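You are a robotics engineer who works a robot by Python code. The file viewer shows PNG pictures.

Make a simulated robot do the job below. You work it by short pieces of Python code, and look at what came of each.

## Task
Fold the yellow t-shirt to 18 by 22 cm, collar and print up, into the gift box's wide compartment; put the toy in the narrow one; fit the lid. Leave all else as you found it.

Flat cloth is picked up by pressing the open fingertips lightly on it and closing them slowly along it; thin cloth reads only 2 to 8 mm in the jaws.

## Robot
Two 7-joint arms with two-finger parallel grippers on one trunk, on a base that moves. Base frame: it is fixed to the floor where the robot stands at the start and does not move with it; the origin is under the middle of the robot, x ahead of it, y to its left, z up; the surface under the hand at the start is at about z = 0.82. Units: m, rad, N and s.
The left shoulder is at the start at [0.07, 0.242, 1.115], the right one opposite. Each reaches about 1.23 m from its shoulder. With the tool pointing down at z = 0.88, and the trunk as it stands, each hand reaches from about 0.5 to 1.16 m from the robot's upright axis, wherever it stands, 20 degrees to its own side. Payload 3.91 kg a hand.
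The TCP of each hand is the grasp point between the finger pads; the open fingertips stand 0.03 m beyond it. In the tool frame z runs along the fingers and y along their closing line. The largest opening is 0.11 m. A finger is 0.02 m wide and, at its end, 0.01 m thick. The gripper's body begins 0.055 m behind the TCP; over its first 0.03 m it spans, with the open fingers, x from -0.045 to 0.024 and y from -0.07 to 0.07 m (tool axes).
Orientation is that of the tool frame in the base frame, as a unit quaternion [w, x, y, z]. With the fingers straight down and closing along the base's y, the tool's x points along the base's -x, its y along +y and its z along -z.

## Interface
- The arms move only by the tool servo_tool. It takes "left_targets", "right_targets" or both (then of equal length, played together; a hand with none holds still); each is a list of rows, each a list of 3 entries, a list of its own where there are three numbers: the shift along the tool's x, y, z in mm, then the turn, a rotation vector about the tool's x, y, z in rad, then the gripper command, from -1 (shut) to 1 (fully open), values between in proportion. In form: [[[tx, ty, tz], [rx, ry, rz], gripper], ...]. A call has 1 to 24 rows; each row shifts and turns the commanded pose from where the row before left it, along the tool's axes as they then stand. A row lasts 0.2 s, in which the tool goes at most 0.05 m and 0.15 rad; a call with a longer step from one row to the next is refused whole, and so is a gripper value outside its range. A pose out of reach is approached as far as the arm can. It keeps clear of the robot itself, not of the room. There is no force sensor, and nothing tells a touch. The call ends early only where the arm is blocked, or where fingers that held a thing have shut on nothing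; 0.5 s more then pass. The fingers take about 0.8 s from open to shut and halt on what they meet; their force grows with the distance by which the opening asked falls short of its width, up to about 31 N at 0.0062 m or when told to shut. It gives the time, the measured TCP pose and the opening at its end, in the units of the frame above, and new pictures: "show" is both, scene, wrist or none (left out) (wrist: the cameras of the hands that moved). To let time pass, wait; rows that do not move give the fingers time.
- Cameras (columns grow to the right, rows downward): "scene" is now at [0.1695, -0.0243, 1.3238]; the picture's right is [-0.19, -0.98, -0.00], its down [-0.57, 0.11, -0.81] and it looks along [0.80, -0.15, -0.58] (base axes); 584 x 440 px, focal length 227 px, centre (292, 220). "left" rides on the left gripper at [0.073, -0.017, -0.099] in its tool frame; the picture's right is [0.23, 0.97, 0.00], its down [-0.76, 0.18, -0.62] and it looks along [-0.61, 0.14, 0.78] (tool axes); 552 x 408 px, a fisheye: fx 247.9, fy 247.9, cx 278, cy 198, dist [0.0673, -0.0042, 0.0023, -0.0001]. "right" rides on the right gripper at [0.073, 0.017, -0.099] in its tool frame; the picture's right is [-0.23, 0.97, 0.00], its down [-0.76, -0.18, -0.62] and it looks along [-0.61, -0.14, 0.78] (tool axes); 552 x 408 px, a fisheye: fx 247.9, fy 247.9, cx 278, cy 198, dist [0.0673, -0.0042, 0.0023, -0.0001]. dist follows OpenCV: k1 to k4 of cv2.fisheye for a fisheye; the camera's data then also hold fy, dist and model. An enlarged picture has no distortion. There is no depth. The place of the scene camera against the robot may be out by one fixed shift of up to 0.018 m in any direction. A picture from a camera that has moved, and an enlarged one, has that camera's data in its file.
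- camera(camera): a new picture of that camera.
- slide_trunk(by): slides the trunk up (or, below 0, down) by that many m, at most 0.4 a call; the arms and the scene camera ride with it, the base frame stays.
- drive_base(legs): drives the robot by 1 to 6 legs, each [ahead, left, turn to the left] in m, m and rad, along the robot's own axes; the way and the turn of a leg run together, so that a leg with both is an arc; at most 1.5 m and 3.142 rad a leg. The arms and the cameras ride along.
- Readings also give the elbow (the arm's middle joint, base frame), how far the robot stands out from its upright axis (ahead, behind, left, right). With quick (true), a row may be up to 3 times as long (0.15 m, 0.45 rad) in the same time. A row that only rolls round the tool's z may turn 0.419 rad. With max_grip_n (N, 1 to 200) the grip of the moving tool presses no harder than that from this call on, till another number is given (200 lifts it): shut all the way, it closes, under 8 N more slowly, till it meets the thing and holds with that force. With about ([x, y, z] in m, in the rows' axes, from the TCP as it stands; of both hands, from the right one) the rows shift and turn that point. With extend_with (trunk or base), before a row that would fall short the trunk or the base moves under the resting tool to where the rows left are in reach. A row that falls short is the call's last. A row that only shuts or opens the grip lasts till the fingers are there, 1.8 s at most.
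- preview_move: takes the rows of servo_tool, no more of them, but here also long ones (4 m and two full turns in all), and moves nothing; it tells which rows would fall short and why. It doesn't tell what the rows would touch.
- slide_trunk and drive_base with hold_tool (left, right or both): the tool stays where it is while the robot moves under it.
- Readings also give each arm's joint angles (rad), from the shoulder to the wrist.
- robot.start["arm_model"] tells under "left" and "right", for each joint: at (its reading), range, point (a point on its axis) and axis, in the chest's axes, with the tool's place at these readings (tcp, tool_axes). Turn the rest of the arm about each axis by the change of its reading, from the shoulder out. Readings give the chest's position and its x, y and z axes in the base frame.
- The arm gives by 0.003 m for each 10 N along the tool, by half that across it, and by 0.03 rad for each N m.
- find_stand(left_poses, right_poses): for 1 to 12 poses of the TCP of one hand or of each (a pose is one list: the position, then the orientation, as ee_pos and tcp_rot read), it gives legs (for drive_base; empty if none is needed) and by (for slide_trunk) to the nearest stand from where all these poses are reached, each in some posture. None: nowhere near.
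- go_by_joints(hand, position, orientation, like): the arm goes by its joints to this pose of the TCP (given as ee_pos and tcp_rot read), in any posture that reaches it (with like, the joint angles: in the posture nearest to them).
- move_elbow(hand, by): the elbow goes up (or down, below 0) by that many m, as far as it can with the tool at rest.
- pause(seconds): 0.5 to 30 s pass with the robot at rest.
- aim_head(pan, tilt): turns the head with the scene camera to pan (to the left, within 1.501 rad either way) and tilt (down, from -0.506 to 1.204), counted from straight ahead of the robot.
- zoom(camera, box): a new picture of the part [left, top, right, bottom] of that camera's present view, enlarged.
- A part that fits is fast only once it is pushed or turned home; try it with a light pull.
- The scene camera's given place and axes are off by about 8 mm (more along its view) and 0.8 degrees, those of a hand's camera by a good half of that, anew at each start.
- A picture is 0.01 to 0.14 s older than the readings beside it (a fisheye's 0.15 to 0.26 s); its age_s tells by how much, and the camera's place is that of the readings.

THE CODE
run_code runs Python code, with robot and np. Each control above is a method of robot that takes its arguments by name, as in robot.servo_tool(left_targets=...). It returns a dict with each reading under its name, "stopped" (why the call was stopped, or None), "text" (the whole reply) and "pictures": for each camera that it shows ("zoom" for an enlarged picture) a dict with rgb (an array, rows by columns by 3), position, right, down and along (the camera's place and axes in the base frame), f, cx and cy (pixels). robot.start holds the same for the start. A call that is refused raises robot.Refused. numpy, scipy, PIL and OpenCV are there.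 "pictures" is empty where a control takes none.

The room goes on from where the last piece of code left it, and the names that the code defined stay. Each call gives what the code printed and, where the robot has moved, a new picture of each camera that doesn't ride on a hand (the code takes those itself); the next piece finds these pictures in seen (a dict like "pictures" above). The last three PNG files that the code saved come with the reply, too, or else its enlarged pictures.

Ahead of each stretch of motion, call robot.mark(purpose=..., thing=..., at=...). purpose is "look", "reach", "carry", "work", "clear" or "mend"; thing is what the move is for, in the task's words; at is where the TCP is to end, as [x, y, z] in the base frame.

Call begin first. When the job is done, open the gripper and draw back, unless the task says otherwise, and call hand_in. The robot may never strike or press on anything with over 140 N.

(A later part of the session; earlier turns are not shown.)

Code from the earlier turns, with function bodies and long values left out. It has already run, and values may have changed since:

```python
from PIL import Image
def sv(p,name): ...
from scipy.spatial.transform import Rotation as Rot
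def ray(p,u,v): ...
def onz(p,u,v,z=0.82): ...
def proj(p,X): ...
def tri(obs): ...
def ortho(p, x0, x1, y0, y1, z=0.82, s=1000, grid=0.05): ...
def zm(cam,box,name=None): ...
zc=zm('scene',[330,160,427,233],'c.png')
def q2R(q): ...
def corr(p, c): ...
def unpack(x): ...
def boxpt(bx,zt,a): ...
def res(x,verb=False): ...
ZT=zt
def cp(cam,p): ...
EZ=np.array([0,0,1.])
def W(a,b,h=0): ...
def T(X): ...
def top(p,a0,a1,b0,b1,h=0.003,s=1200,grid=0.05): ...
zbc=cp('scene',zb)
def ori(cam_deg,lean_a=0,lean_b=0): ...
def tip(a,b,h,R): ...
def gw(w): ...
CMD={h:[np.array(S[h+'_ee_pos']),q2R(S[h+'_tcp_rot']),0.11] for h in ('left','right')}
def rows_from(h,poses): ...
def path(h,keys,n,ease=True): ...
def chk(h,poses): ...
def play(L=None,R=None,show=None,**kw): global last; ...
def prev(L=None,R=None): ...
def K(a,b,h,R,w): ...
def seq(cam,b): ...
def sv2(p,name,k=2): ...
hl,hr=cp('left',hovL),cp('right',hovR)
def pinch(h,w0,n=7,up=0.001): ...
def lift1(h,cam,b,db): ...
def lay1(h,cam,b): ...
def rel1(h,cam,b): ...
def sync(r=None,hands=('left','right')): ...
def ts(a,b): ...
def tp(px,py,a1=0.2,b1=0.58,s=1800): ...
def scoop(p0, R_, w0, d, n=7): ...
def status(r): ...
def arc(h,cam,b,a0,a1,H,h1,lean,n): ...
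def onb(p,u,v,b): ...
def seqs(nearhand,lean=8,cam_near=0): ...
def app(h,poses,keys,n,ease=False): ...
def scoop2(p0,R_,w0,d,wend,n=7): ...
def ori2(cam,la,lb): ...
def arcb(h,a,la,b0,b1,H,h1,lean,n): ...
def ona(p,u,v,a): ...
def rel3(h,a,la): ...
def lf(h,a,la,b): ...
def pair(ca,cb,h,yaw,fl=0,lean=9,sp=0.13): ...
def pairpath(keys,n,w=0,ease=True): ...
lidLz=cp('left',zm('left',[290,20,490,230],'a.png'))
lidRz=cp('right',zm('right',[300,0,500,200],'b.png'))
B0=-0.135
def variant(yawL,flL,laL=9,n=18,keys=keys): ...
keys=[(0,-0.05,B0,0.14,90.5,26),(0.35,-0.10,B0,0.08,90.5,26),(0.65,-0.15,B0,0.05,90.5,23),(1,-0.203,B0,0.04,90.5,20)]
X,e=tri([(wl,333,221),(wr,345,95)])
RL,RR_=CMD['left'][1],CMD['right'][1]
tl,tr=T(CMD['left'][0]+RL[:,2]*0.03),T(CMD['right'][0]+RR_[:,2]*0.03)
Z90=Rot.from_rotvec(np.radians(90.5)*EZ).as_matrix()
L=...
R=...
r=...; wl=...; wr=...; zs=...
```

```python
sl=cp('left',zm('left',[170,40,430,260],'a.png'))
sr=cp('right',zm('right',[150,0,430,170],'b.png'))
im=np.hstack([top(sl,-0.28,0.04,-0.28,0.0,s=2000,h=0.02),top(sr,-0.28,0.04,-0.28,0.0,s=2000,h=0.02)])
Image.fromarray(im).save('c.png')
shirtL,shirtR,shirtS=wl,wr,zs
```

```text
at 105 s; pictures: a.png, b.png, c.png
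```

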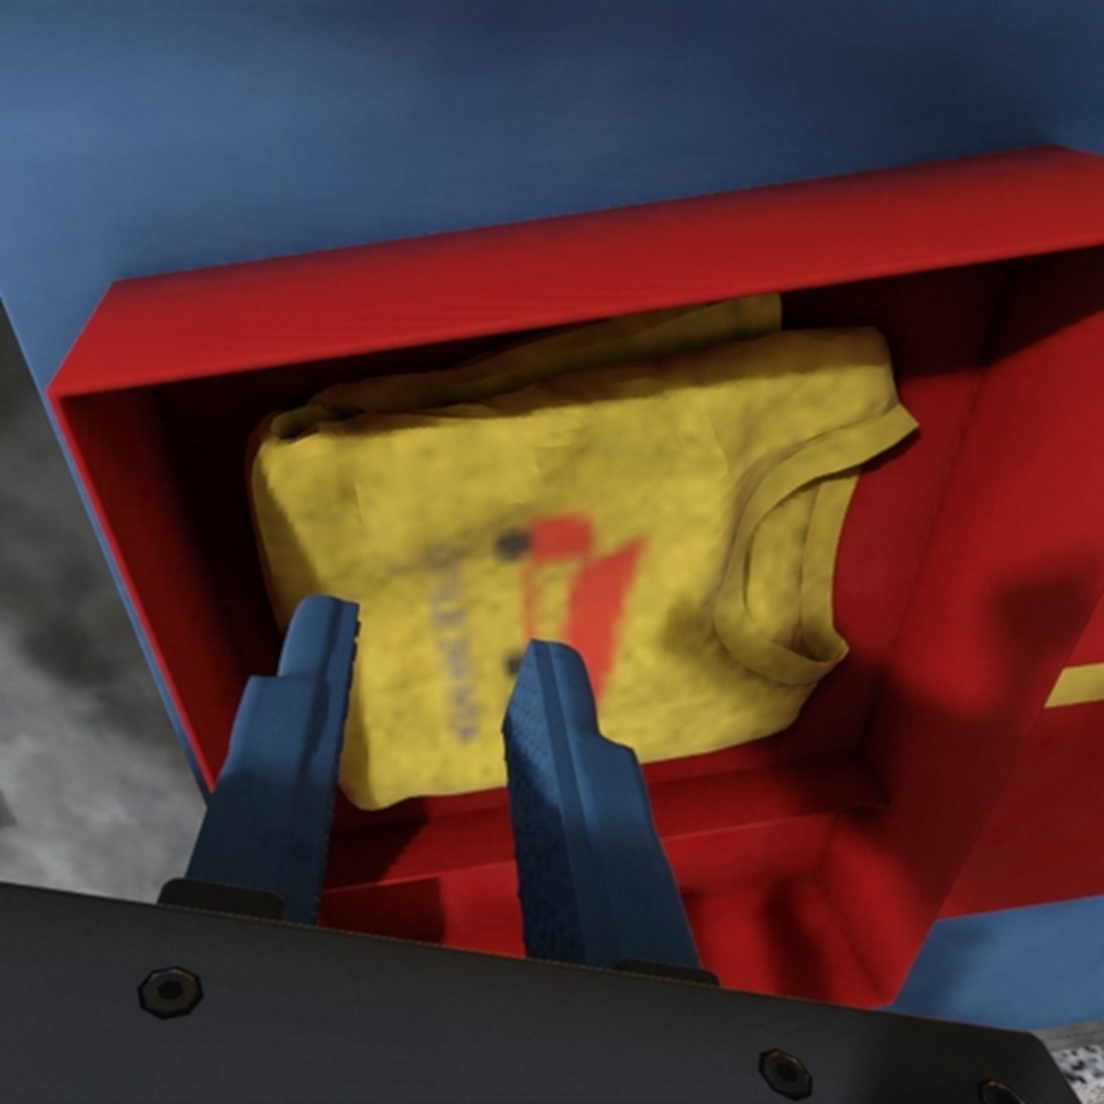

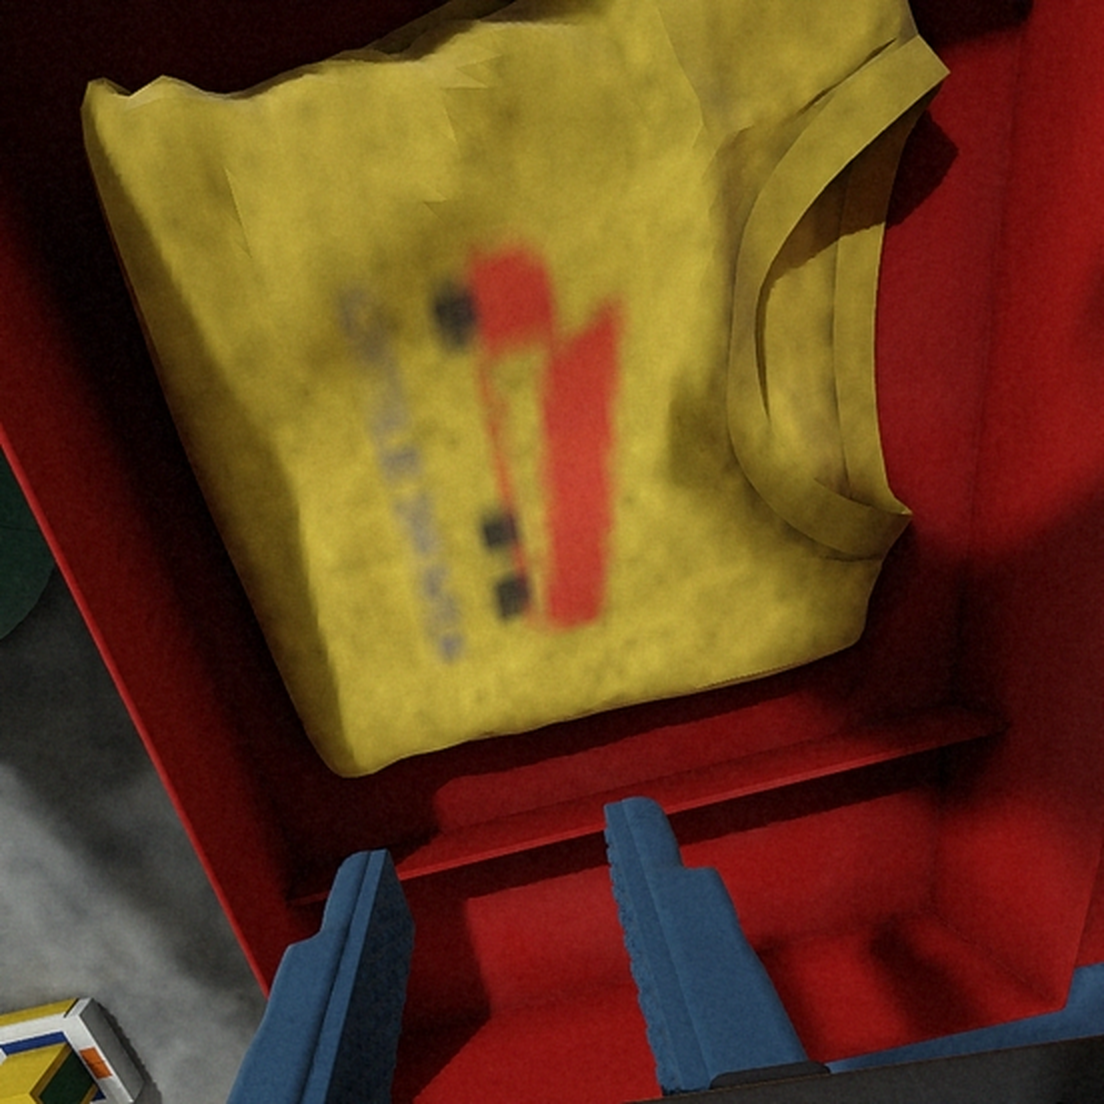

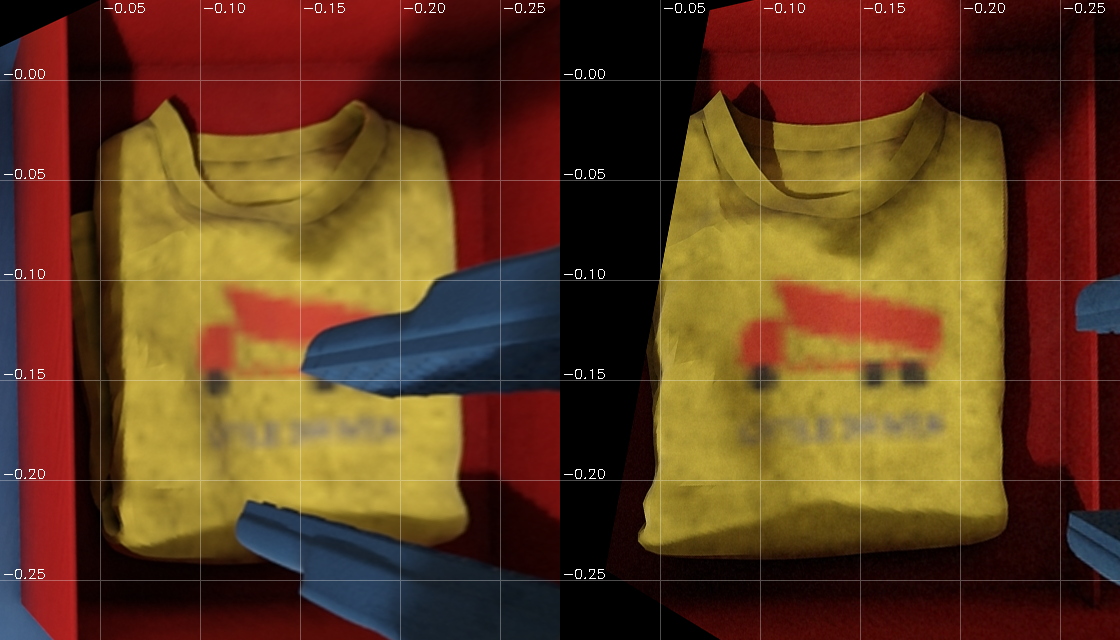

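```python
def tr2(*o):
    X,e=tri([(p,u/2,v/2) for p,u,v in o]);return T(X),np.round(e,4)
print('L collar',tr2((sl,918,427),(sr,949,72)));print('R collar',tr2((sl,848,648),(sr,912,514)));print('wheel',tr2((sl,513,545),(sr,456,315)))
print('fold R',tr2((sl,365,808),(sr,348,775)));print('hem L',tr2((sl,779,294),(shirtS,228,468)))
print('bed near rear',tr2((zbc,713,296),(hr,945,178),(lidLz,765,55)))
print('bed far rear',tr2((zbc,719,245),(hr,1052,190),(lidLz,865,125)))
for h in (0.046,0.05):
    print(h,[T(onz(zbc,u/2,v/2,ZT+h))[:2] for u,v in [(443,277),(460,227),(719,245),(713,296)]])
print([ona(zbc,u/2,v/2,0.208) for u,v in [(327,262),(428,266),(329,360),(440,335)]])
# lid
print('lid NL',tr2((lidLz,188,342),(lidRz,72,236)))
print('lid FL',tr2((lidLz,833,543),(cp('scene',zc),55,159)))
print('lid FR',tr2((lidLz,368,1036),(lidRz,693,958),(cp('scene',zc),941,179)))
print('rib L1',tr2((lidLz,511,442),(lidRz,458,114),(cp('scene',zc),100,352)))
print('rib L2',tr2((lidLz,558,456),(lidRz,526,94),(cp('scene',zc),94,322)))
print('rib F1',tr2((lidLz,556,839),(lidRz,810,555),(cp('scene',zc),467,165)))
print('rib F2',tr2((lidLz,531,866),(lidRz,795,611),(cp('scene',zc),523,166)))
print('rib R1',tr2((lidLz,160,998),(lidRz,384,1009)))
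print('rib R2',tr2((lidLz,190,1003),(lidRz,425,1002)))
print('knob',tr2((lidLz,318,822),(lidRz,468,663),(cp('scene',zc),608,283)))
print('div far',tr2((sl,888,805),(sr,1003,729),(shirtS,563,363)))
```

```text
L collar (array([-0.0103, -0.0815,  0.0247]), array([0.0021, 0.0021]))
R collar (array([-0.0037, -0.1828,  0.0127]), array([0.0017, 0.0017]))
wheel (array([-0.151 , -0.1028,  0.0287]), array([0.0018, 0.0018]))
fold R (array([-0.2212, -0.2197,  0.0313]), array([0.0012, 0.0012]))
hem L (array([-0.0692, -0.0365,  0.0233]), array([0.0019, 0.0019]))
bed near rear (array([0.1938, 0.0731, 0.0493]), array([0.0015, 0.0021, 0.0015]))
bed far rear (array([0.2362, 0.0682, 0.0482]), array([0.0007, 0.0018, 0.0017]))
0.046 [array([0.2122, 0.1682]), array([0.252 , 0.1631]), array([0.2418, 0.0673]), array([0.2021, 0.0714])]
0.05 [array([0.2046, 0.168 ]), array([0.2441, 0.1629]), array([0.2339, 0.0679]), array([0.1946, 0.072 ])]
[array([0.208 , 0.2097, 0.0532]), array([0.208 , 0.1735, 0.0525]), array([0.208 , 0.2097, 0.0133]), array([0.208 , 0.169 , 0.0246])]
lid NL (array([ 0.0676, -0.0353,  0.0266]), array([0.0029, 0.0029]))
lid FL (array([ 0.3577, -0.0368,  0.0279]), array([0.0001, 0.0001]))
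lid FR (array([ 0.3681, -0.3962,  0.0215]), array([0.0013, 0.0022, 0.0023]))
rib L1 (array([ 0.2058, -0.0353,  0.0244]), array([0.002 , 0.0023, 0.0006]))
rib L2 (array([ 0.2277, -0.0357,  0.0247]), array([0.0021, 0.0025, 0.0005]))
rib F1 (array([ 0.3645, -0.2041,  0.0258]), array([0.0018, 0.0022, 0.0008]))
rib F2 (array([ 0.3654, -0.2259,  0.0253]), array([0.0019, 0.0023, 0.0019]))
rib R1 (array([ 0.2048, -0.3919,  0.0257]), array([0.0008, 0.0008]))
rib R2 (array([ 0.2275, -0.3924,  0.0247]), array([0.0009, 0.0009]))
knob (array([ 0.2157, -0.2128,  0.0502]), array([0.0023, 0.0022, 0.0015]))
div far (array([ 0.0216, -0.2587,  0.0402]), array([0.0015, 0.0016, 0.0011]))
at 105 s; pictures: none, as the robot has not moved
```

```python
robot.mark(purpose='reach',thing='toy',at=list(map(float,W(0.224,0.148,0.05))))
L=path('left',[(0.6,(-0.225,0.07,0.185),ori(86,0,38),0.08),(1,(-0.24,0.10,0.18),ori(90,0,48),0.11)],20)
R=path('right',[(0.55,(0.07,0.0,0.17),ori(86,0,-2),0.065),(1,(0.222,0.147,0.085),ori(83.5),0.075)],20)
print(chk('left',L),chk('right',R))
r=prev(L,R)
if r.get('every row is in reach') is not None:
    r=play(L,R,show='wrist')
    wl,wr=cp('left',r['pictures']['left']),cp('right',r['pictures']['right'])
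    sv2(wl,'a.png');sv2(wr,'b.png')
    Image.fromarray(top(wr,0.15,0.30,0.03,0.25,s=4000,h=0.049,grid=0.01)).save('c.png')
```

```text
(np.float64(13.434479817461272), np.float64(0.06581631508486975)) (np.float64(34.7257725651892), np.float64(0.017317549126208073))
every row is in reach
left tip [-0.2412  0.1015  0.1816] err mm [-1.2  1.5  1.6] rot err 0.006 w 0.1099 q [1.93, 0.545, -1.88, 2.119, -0.951, 0.539, 2.569]
right tip [0.2203 0.1482 0.0864] err mm [-1.6  1.2  1.4] rot err 0.003 w 0.0753 q [1.635, 0.429, -1.658, 0.984, -1.492, 1.545, -0.686]
t 110.0 stopped None chest [0.0126, -0.0007, 1.1138]
at 110 s; pictures: scene, a.png, b.png, c.png
```

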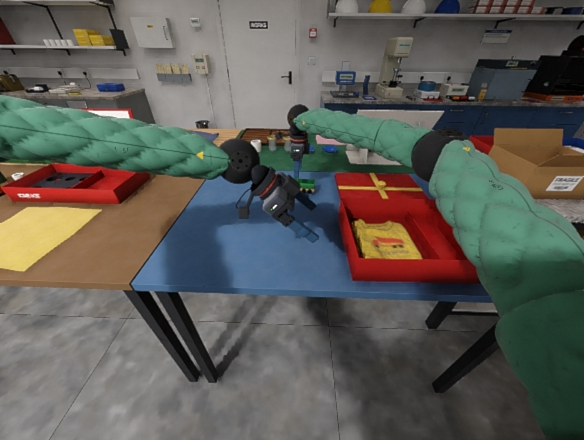

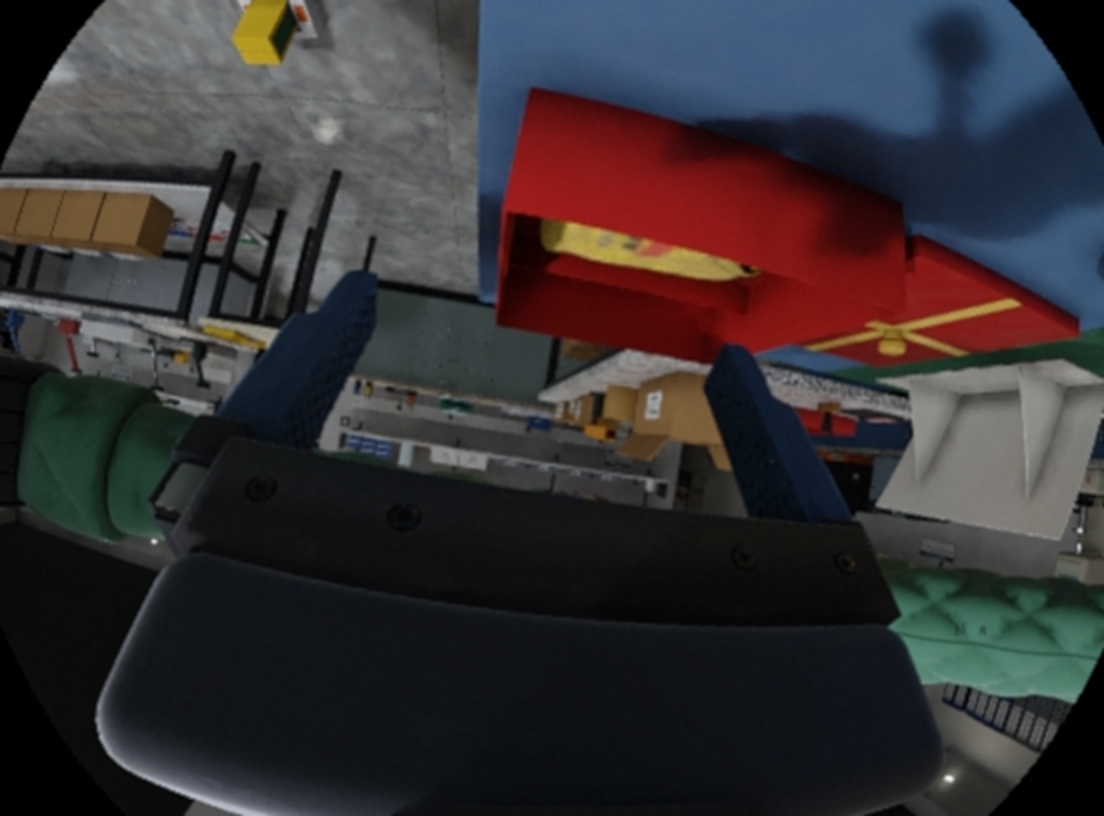

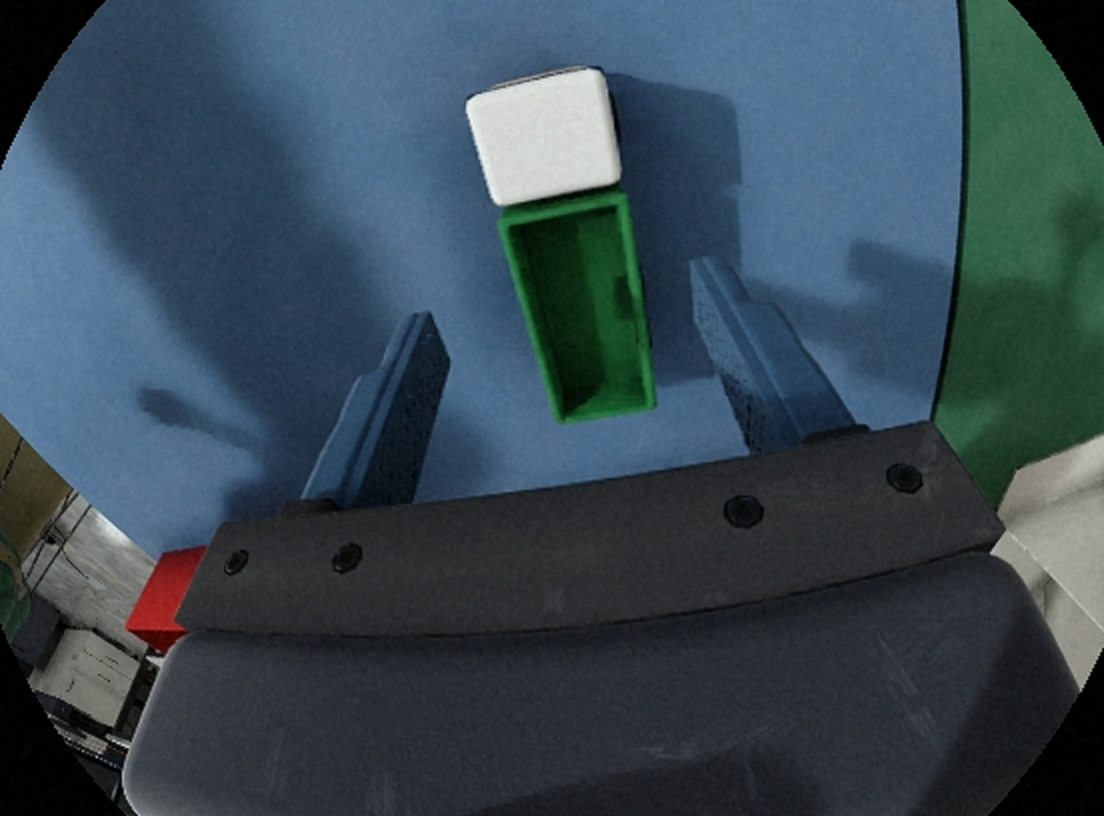

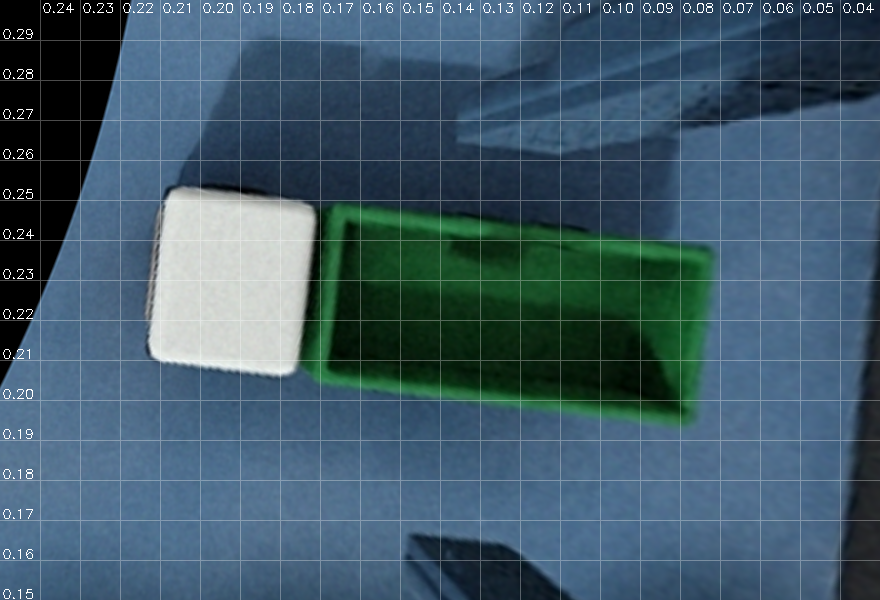

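```python
RT=ori(83.4)
R=path('right',[(0.5,(0.2255,0.147,0.05),RT,0.07),(1,(0.2255,0.147,0.019),RT,0.062)],6)
R+=[(R[-1][0],RT,0)]
r=play(None,R,show='wrist',max_grip_n=16)
sv2(r['pictures']['right'],'a.png')
```

```text
left tip [-0.2409  0.1018  0.1815] err mm [-1.   1.8  1.5] rot err 0.006 w 0.1099 q [1.93, 0.545, -1.88, 2.117, -0.949, 0.541, 2.567]
right tip [0.2241 0.1488 0.0206] err mm [-1.2  1.8  1.6] rot err 0.006 w 0.0459 q [1.58, 0.417, -1.693, 0.956, -1.496, 1.473, -0.696]
t 112.5 stopped None chest [0.0125, -0.0004, 1.1133]
at 113 s; pictures: scene, a.png
```

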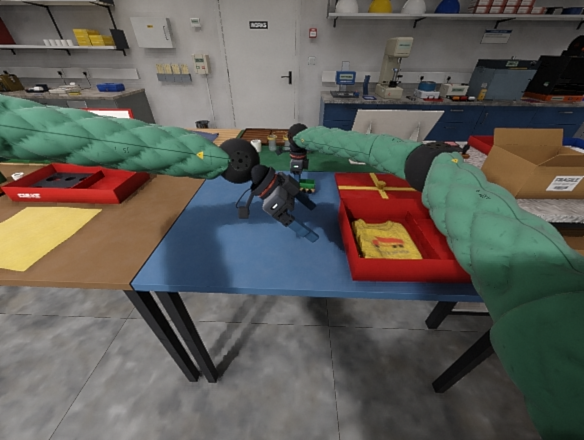

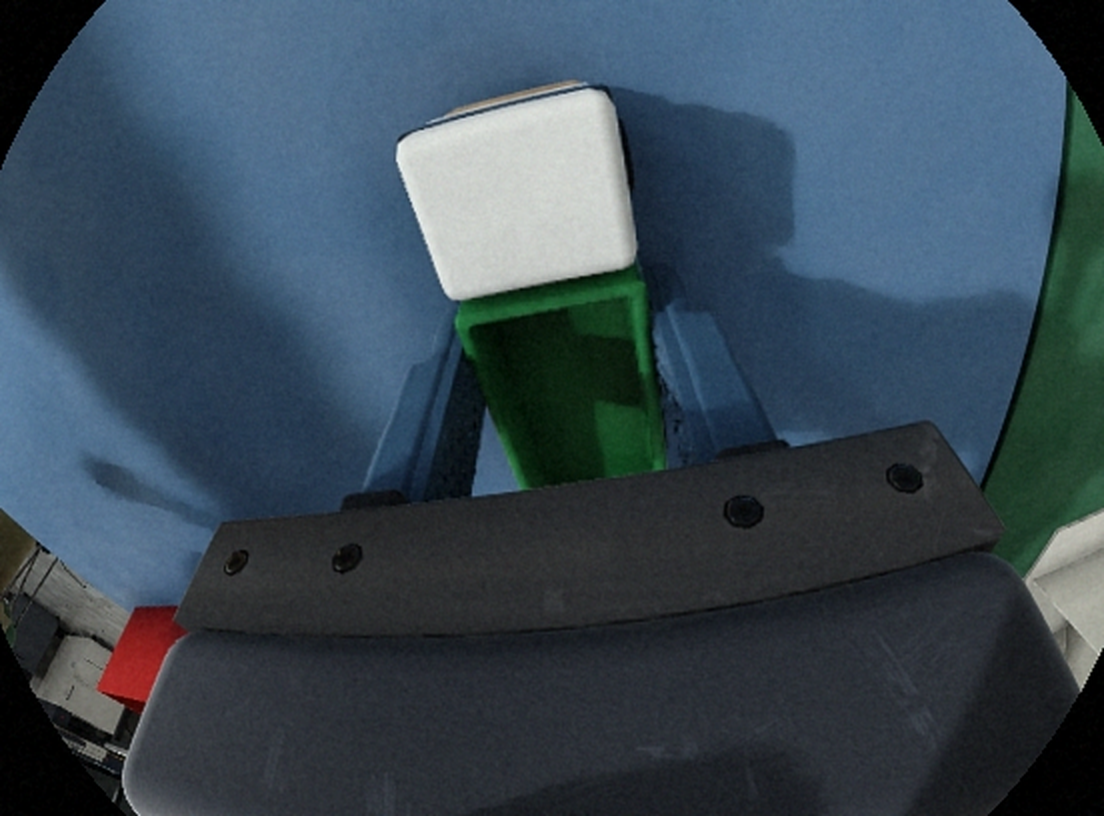

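```python
robot.mark(purpose='carry',thing='toy',at=list(map(float,W(-0.112,-0.308,0.053))))
R=path('right',[(0.2,(0.215,0.135,0.10),ori(80),0),(0.45,(0.12,-0.0,0.155),ori(52),0),(0.85,(-0.085,-0.28,0.15),ori(7),0),(1,(-0.111,-0.308,0.125),ori(0.6),0)],24)
print(chk('right',R))
r=prev(None,R)
if r.get('every row is in reach') is not None:
    r=play(None,R,show='wrist')
    wr=cp('right',r['pictures']['right']);sv2(wr,'a.png')
    Image.fromarray(top(wr,-0.3,0.06,-0.42,-0.18,s=2800,h=0.089,grid=0.02)).save('b.png')
    zs=cp('scene',zm('scene',[330,150,510,286],'c.png'))
```

```text
(np.float64(53.351610391703794), np.float64(0.10266147507822969))
every row is in reach
Traceback (most recent call last):
  File "code47", line 7, in <module>
    r=play(None,R,show='wrist')
  File "code7", line 36, in play
    m=chk(h,p); assert m[0]<=50 and m[1]<=0.15,(h,m)
                       ^^^^^^^^^^^^^^^^^^^^^^^
AssertionError: ('right', (np.float64(53.351610391703794), np.float64(0.10266147507822969)))
at 113 s; pictures: scene
```

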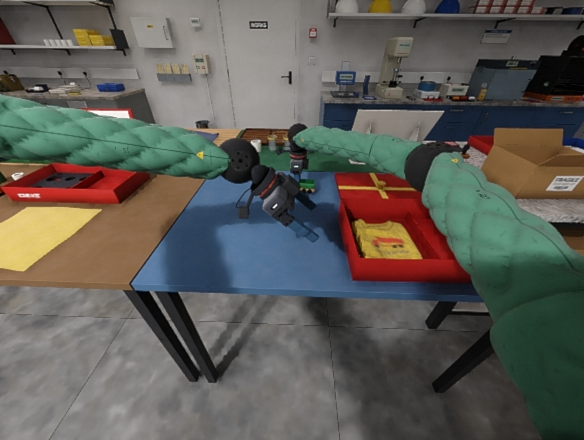

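```python
R=path('right',[(0.18,(0.215,0.135,0.10),ori(80),0),(0.42,(0.12,-0.0,0.155),ori(52),0),(0.88,(-0.085,-0.28,0.15),ori(7),0),(1,(-0.111,-0.308,0.125),ori(0.6),0)],24)
print(chk('right',R))
r=play(None,R,show='wrist')
wr=cp('right',r['pictures']['right']);sv2(wr,'a.png')
Image.fromarray(top(wr,-0.3,0.06,-0.42,-0.18,s=2800,h=0.089,grid=0.02)).save('b.png')
zs=cp('scene',zm('scene',[330,150,510,286],'c.png'))
```

```text
(np.float64(44.957792797843865), np.float64(0.10341165312884341))
t: 115.3
left_ee_pos: [0.5771, -0.1283, 1.0205]
left_tcp_rot: [0.254, 0.716, 0.569, -0.315]
left_grip_width: 0.1099
left_joint angles: [1.93, 0.545, -1.878, 2.117, -0.949, 0.543, 2.567]
left_elbow: [0.524, 0.492, 1.272]
right_ee_pos: [0.9462, -0.2862, 0.9963]
right_tcp_rot: [-0.002, 0.914, 0.407, -0.001]
right_grip_width: 0.0213
right_joint angles: [1.719, 0.674, -1.662, 1.314, -1.464, 1.595, -0.202]
right_elbow: [0.511, -0.551, 1.177]
right joints allow a turn about the tool's z of: [3.142, -2.793]
trunk travel left (down, up): [-0.559, 0.381]
robot x, y, heading: [0.0027, 0.0004, -0.001]
stands out: [1.03, 0.27, 0.58, 0.64]
chest position: [0.0117, -0.0019, 1.1133]
chest axes: [[0.9999, -0.0004, -0.0105], [0.0004, 1.0, 0.0017], [0.0105, -0.0017, 0.9999]]
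head pan, tilt: [-0.192, 0.616]
stopped in row 10 (right hand): the held thing left the tool; the commanded pose is now the measured one
left tip [-0.2411  0.1002  0.1815] err mm [-1.1  0.1  1.6] rot err 0.008 w 0.1099 q [1.93, 0.545, -1.878, 2.117, -0.949, 0.543, 2.567]
right tip [0.1536 0.0497 0.1475] err mm [264.7 357.7  22.5] rot err 1.049 w 0.0213 q [1.719, 0.674, -1.662, 1.314, -1.464, 1.595, -0.202]
t 115.3 stopped stopped in row 10 (right hand): the held thing left the tool; the commanded pose is now the measured one chest [0.0117, -0.0019, 1.1133]
EXTRA {'stopped in row 10 (right hand)': 'the held thing left the tool; the commanded pose is now the measured one'}
at 116 s; pictures: scene, a.png, b.png, c.png
```

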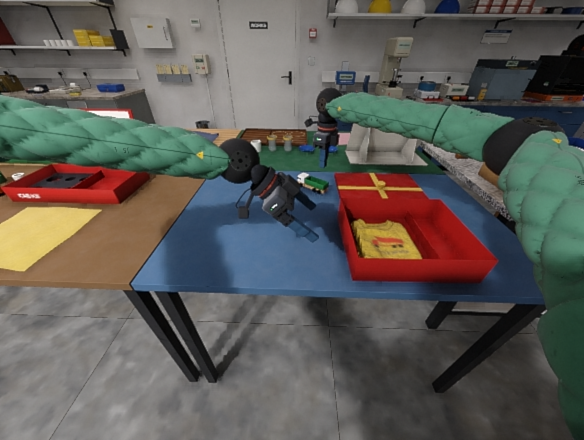

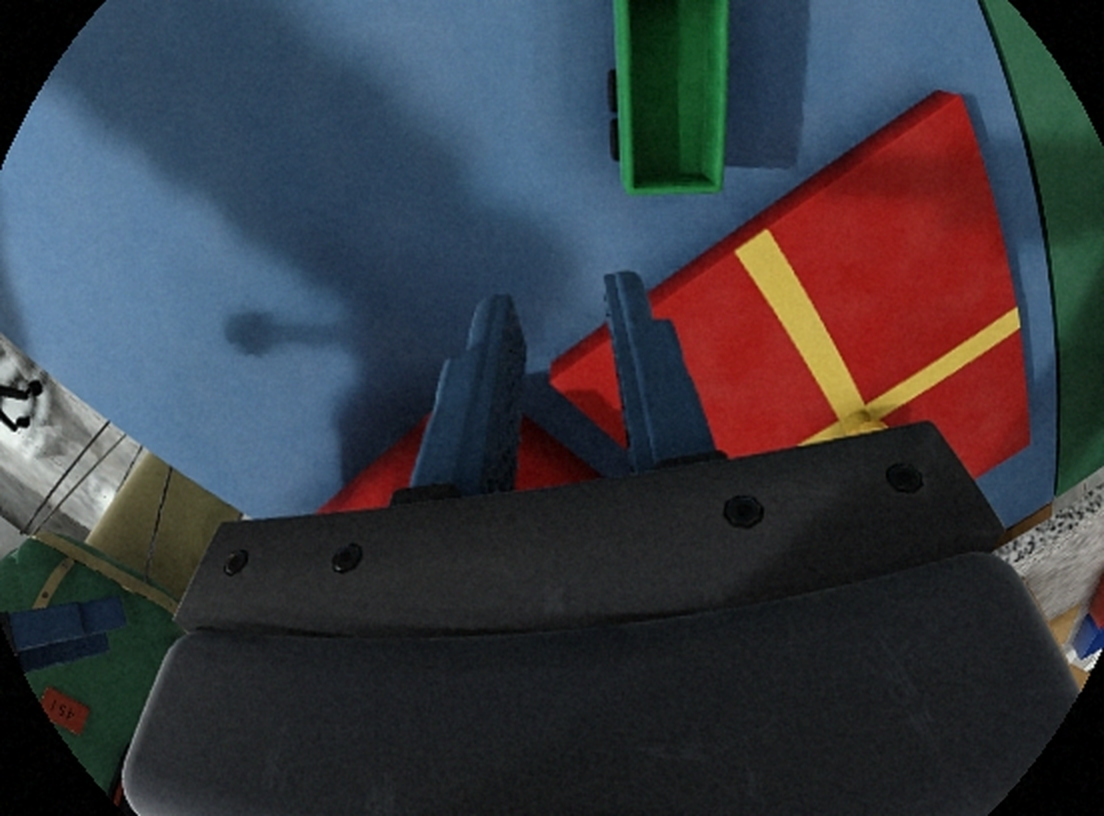

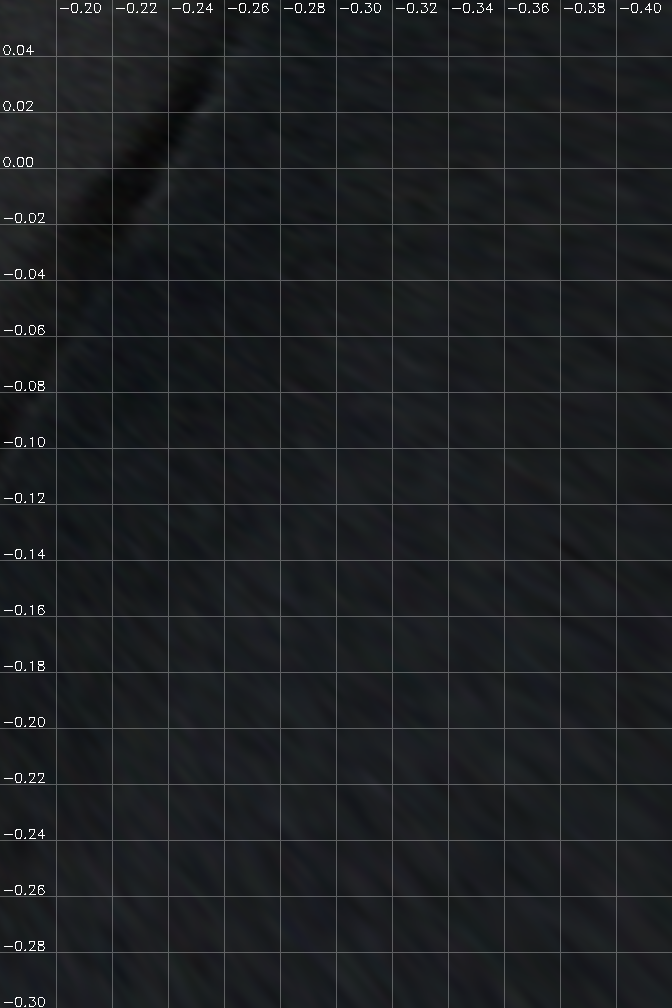

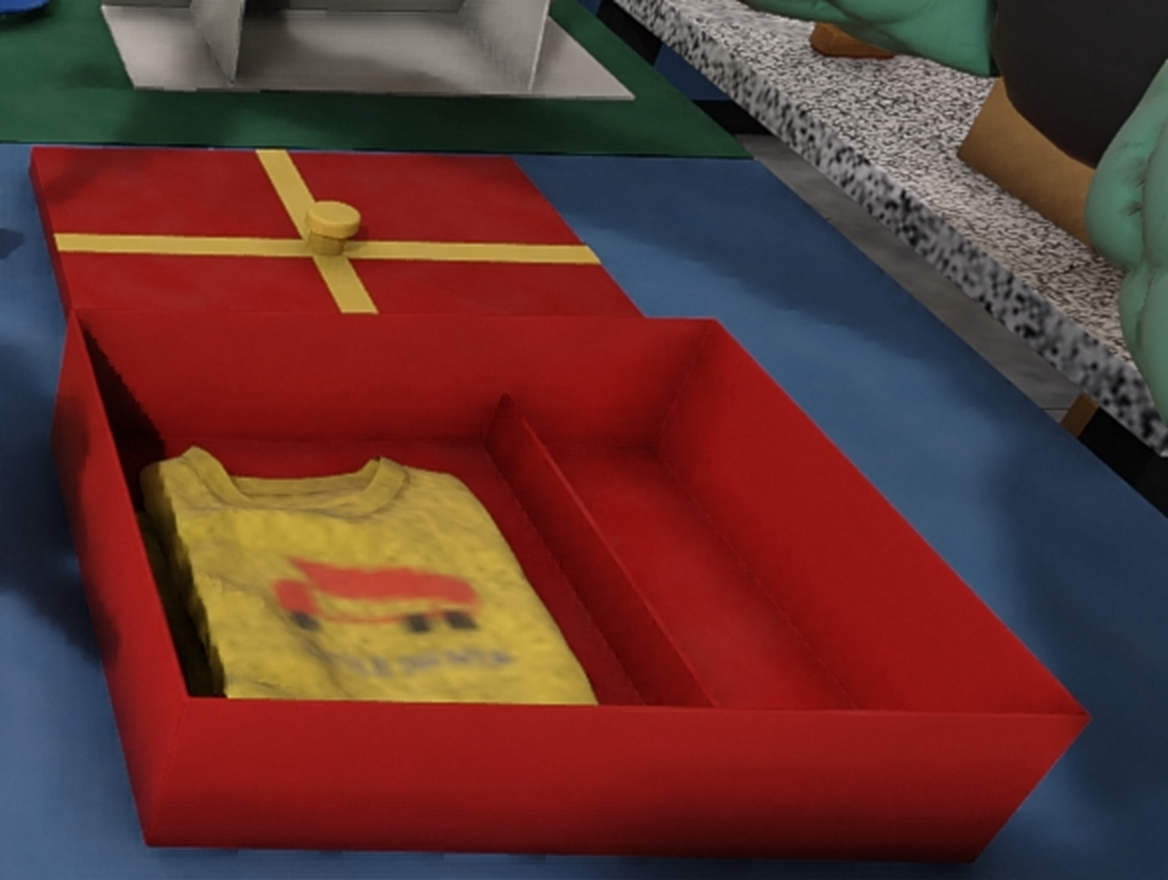

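```python
sync();CMD['right'][2]=0.021
ts_=cp('scene',zm('scene',[285,160,345,205],'a.png'))
tr_=cp('right',zm('right',[270,0,420,120],'b.png'))
tl_=cp('left',robot.camera(camera='left')['pictures']['left'])
tl2=cp('left',zm('left',[440,60,552,200],'c.png'))
for nm,uv,h in [('lid FL',(33,148),0.025),('lid FR',(512,158),0.025),('box NL',(187,698),0.089),('box NR',(1090,716),0.089),('box FR',(714,320),0.089)]: print(nm,T(onz(zs,uv[0]/2,uv[1]/2,ZT+h)))
```

```text
lid FL [ 0.3609 -0.0367  0.025 ]
lid FR [ 0.3613 -0.3953  0.025 ]
box NL [-0.265  -0.0134  0.089 ]
box NR [-0.261  -0.3618  0.089 ]
box FR [ 0.0275 -0.358   0.089 ]
at 116 s; pictures: a.png, b.png, c.png
```

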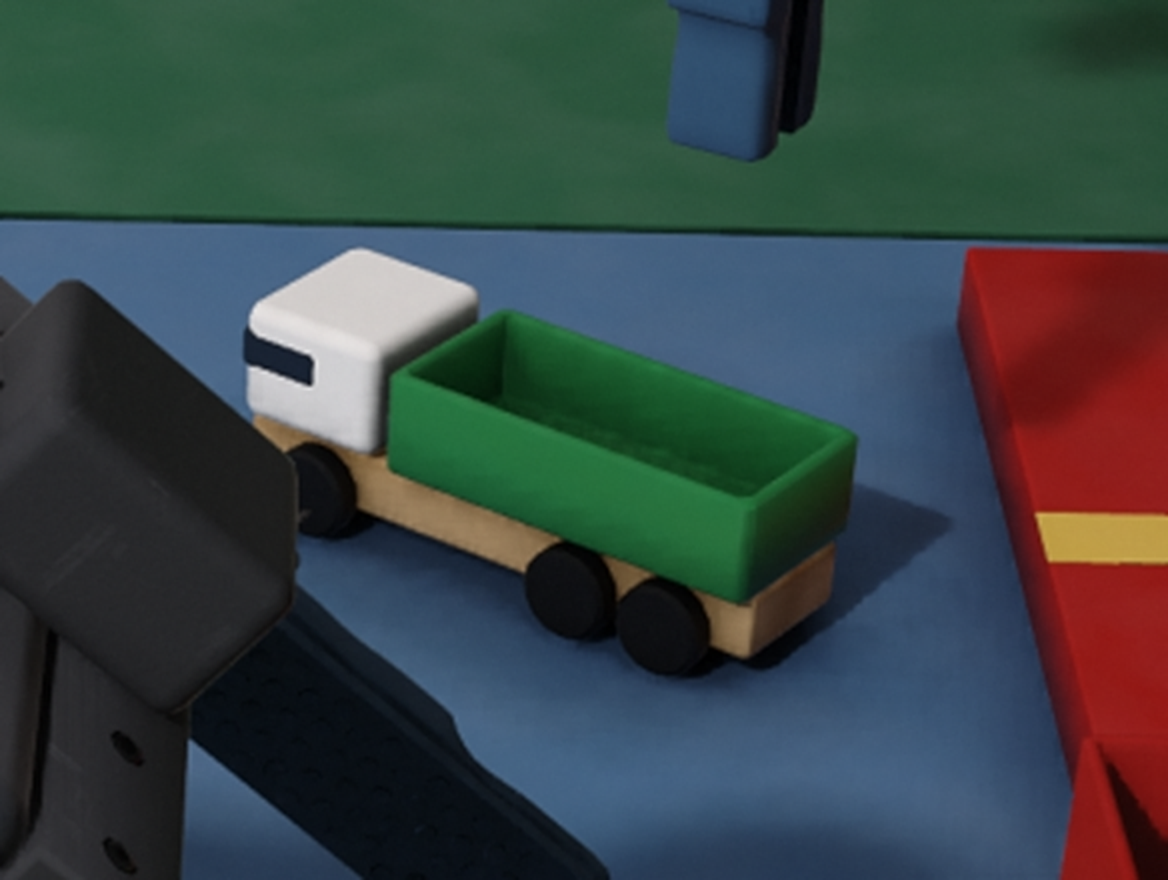

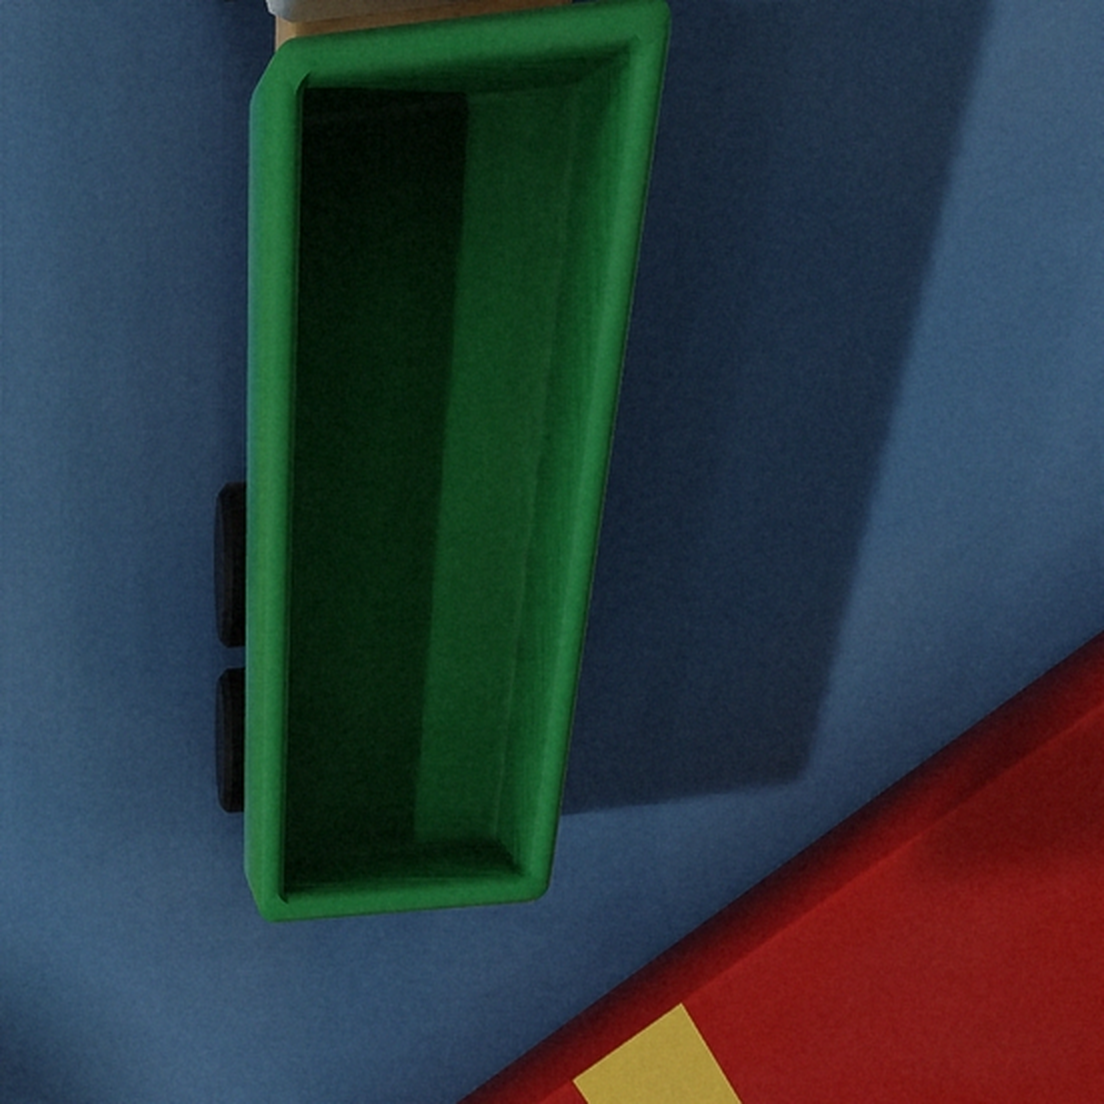

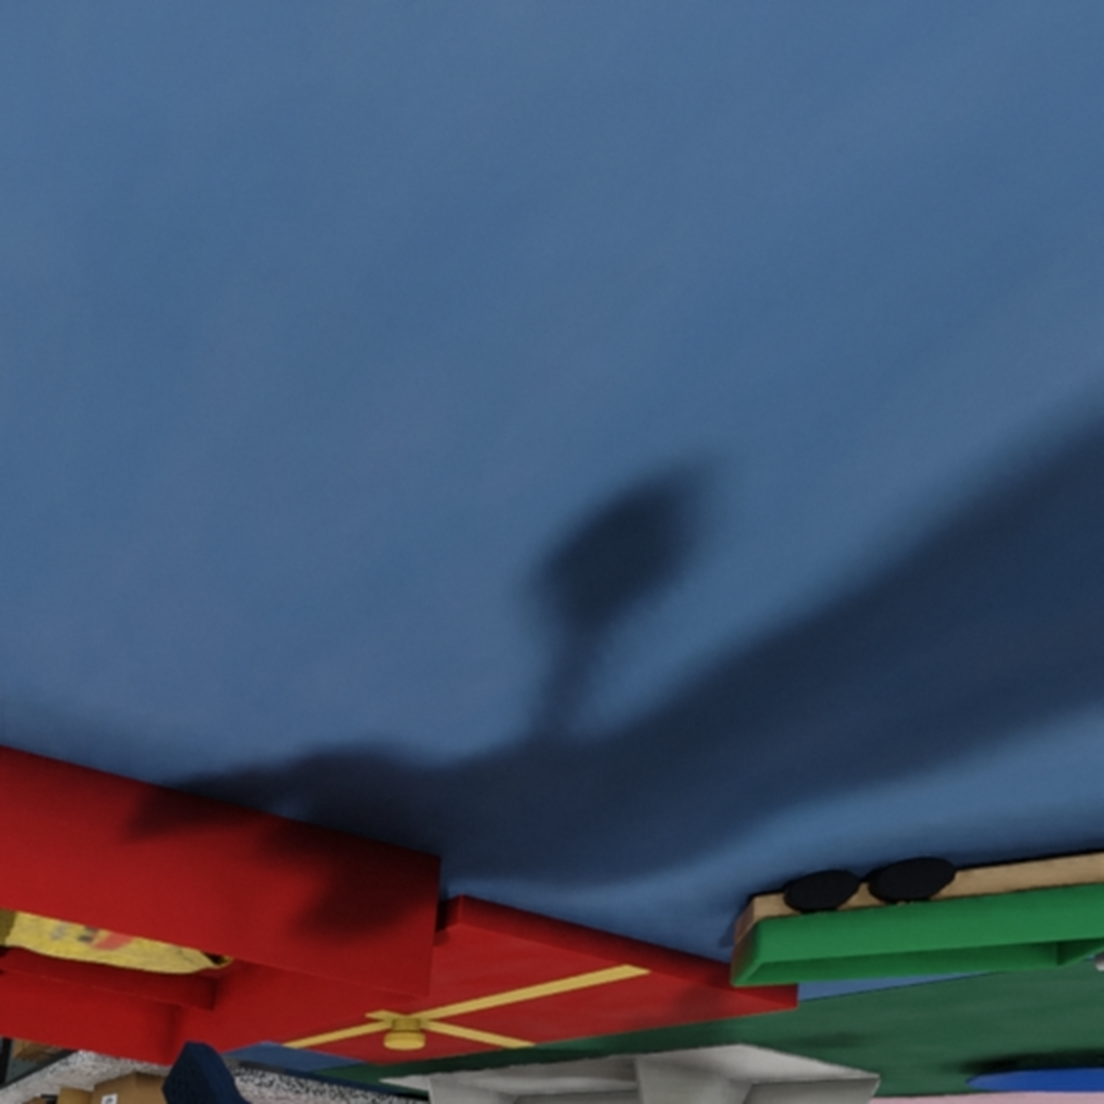

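```python
cs=[tr2((ts_,750,503),(tr_,268,918)),tr2((ts_,856,436),(tr_,545,893)),tr2((ts_,395,374),(tr_,280,45)),tr2((ts_,505,311),(tr_,668,5))]
for c in cs: print(c)
c2=[T(onz(tr_,u/2,v/2,ZT+0.049)) for u,v in [(264,920),(547,896),(276,42),(671,2)]];print(np.array(c2))
rear=(c2[0]+c2[1])/2;front=(c2[2]+c2[3])/2;d=(front-rear)[:2];print(np.linalg.norm(d));d/=np.linalg.norm(d)
az=np.degrees(np.arctan2(d[1],d[0]));g=rear[:2]+d*0.075;print(az,g,np.linalg.norm(c2[0]-c2[1]),np.linalg.norm(c2[2]-c2[3]))
n=np.array([-d[1],d[0]])
print('wheel outside',[(T(onz(tr_,u/2,v/2,ZT+h))[:2]-rear[:2])@n for u,v,h in [(216,560,0.004),(216,740,0.004),(232,560,0.02)]])
```

```text
(array([0.1842, 0.0361, 0.0479]), array([0.0012, 0.0012]))
(array([0.2192, 0.0093, 0.0463]), array([0.0011, 0.0011]))
(array([0.2421, 0.1123, 0.0481]), array([0.0017, 0.0017]))
(array([0.2772, 0.0856, 0.0469]), array([0.0013, 0.0013]))
[[0.1836 0.0378 0.049 ]
 [0.2189 0.011  0.049 ]
 [0.2419 0.1145 0.049 ]
 [0.2769 0.0871 0.049 ]]
0.095988448931058
52.72004864253989 [0.2467 0.0841] 0.044357180972299376 0.04447107158517167
wheel outside [np.float64(0.025595605876224784), np.float64(0.025789158391041008), np.float64(0.024493751048813482)]
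at 116 s; pictures: none, as the robot has not moved
```

```python
robot.mark(purpose='mend',thing='toy',at=list(map(float,W(0.247,0.084,0.037))))
RT=ori(52.7)
R=path('right',[(0.55,(0.243,0.081,0.095),RT,0.08),(0.75,(0.248,0.083,0.055),RT,0.078),(1,(0.248,0.083,0.0055),RT,0.07)],14)
print(chk('right',R))
r=prev(None,R)
R+=[(R[-1][0],RT,0),(R[-1][0],RT,0)]
r=play(None,R,show='wrist',max_grip_n=200)
sv2(r['pictures']['right'],'a.png');p=zm('scene',[285,150,355,203],'b.png')
```

```text
(np.float64(18.133757514451116), np.float64(0.02276908502670297))
every row is in reach
left tip [-0.2407  0.1015  0.1813] err mm [ 0.4  1.3 -0.3] rot err 0.003 w 0.1099 q [1.93, 0.545, -1.88, 2.117, -0.949, 0.541, 2.567]
right tip [0.248  0.083  0.0053] err mm [-0.1  0.1 -0.2] rot err 0.005 w 0.0456 q [1.557, 0.469, -1.677, 0.918, -1.52, 1.464, -0.257]
t 120.7 stopped None chest [0.0127, -0.0008, 1.1133]
at 121 s; pictures: scene, a.png, b.png
```

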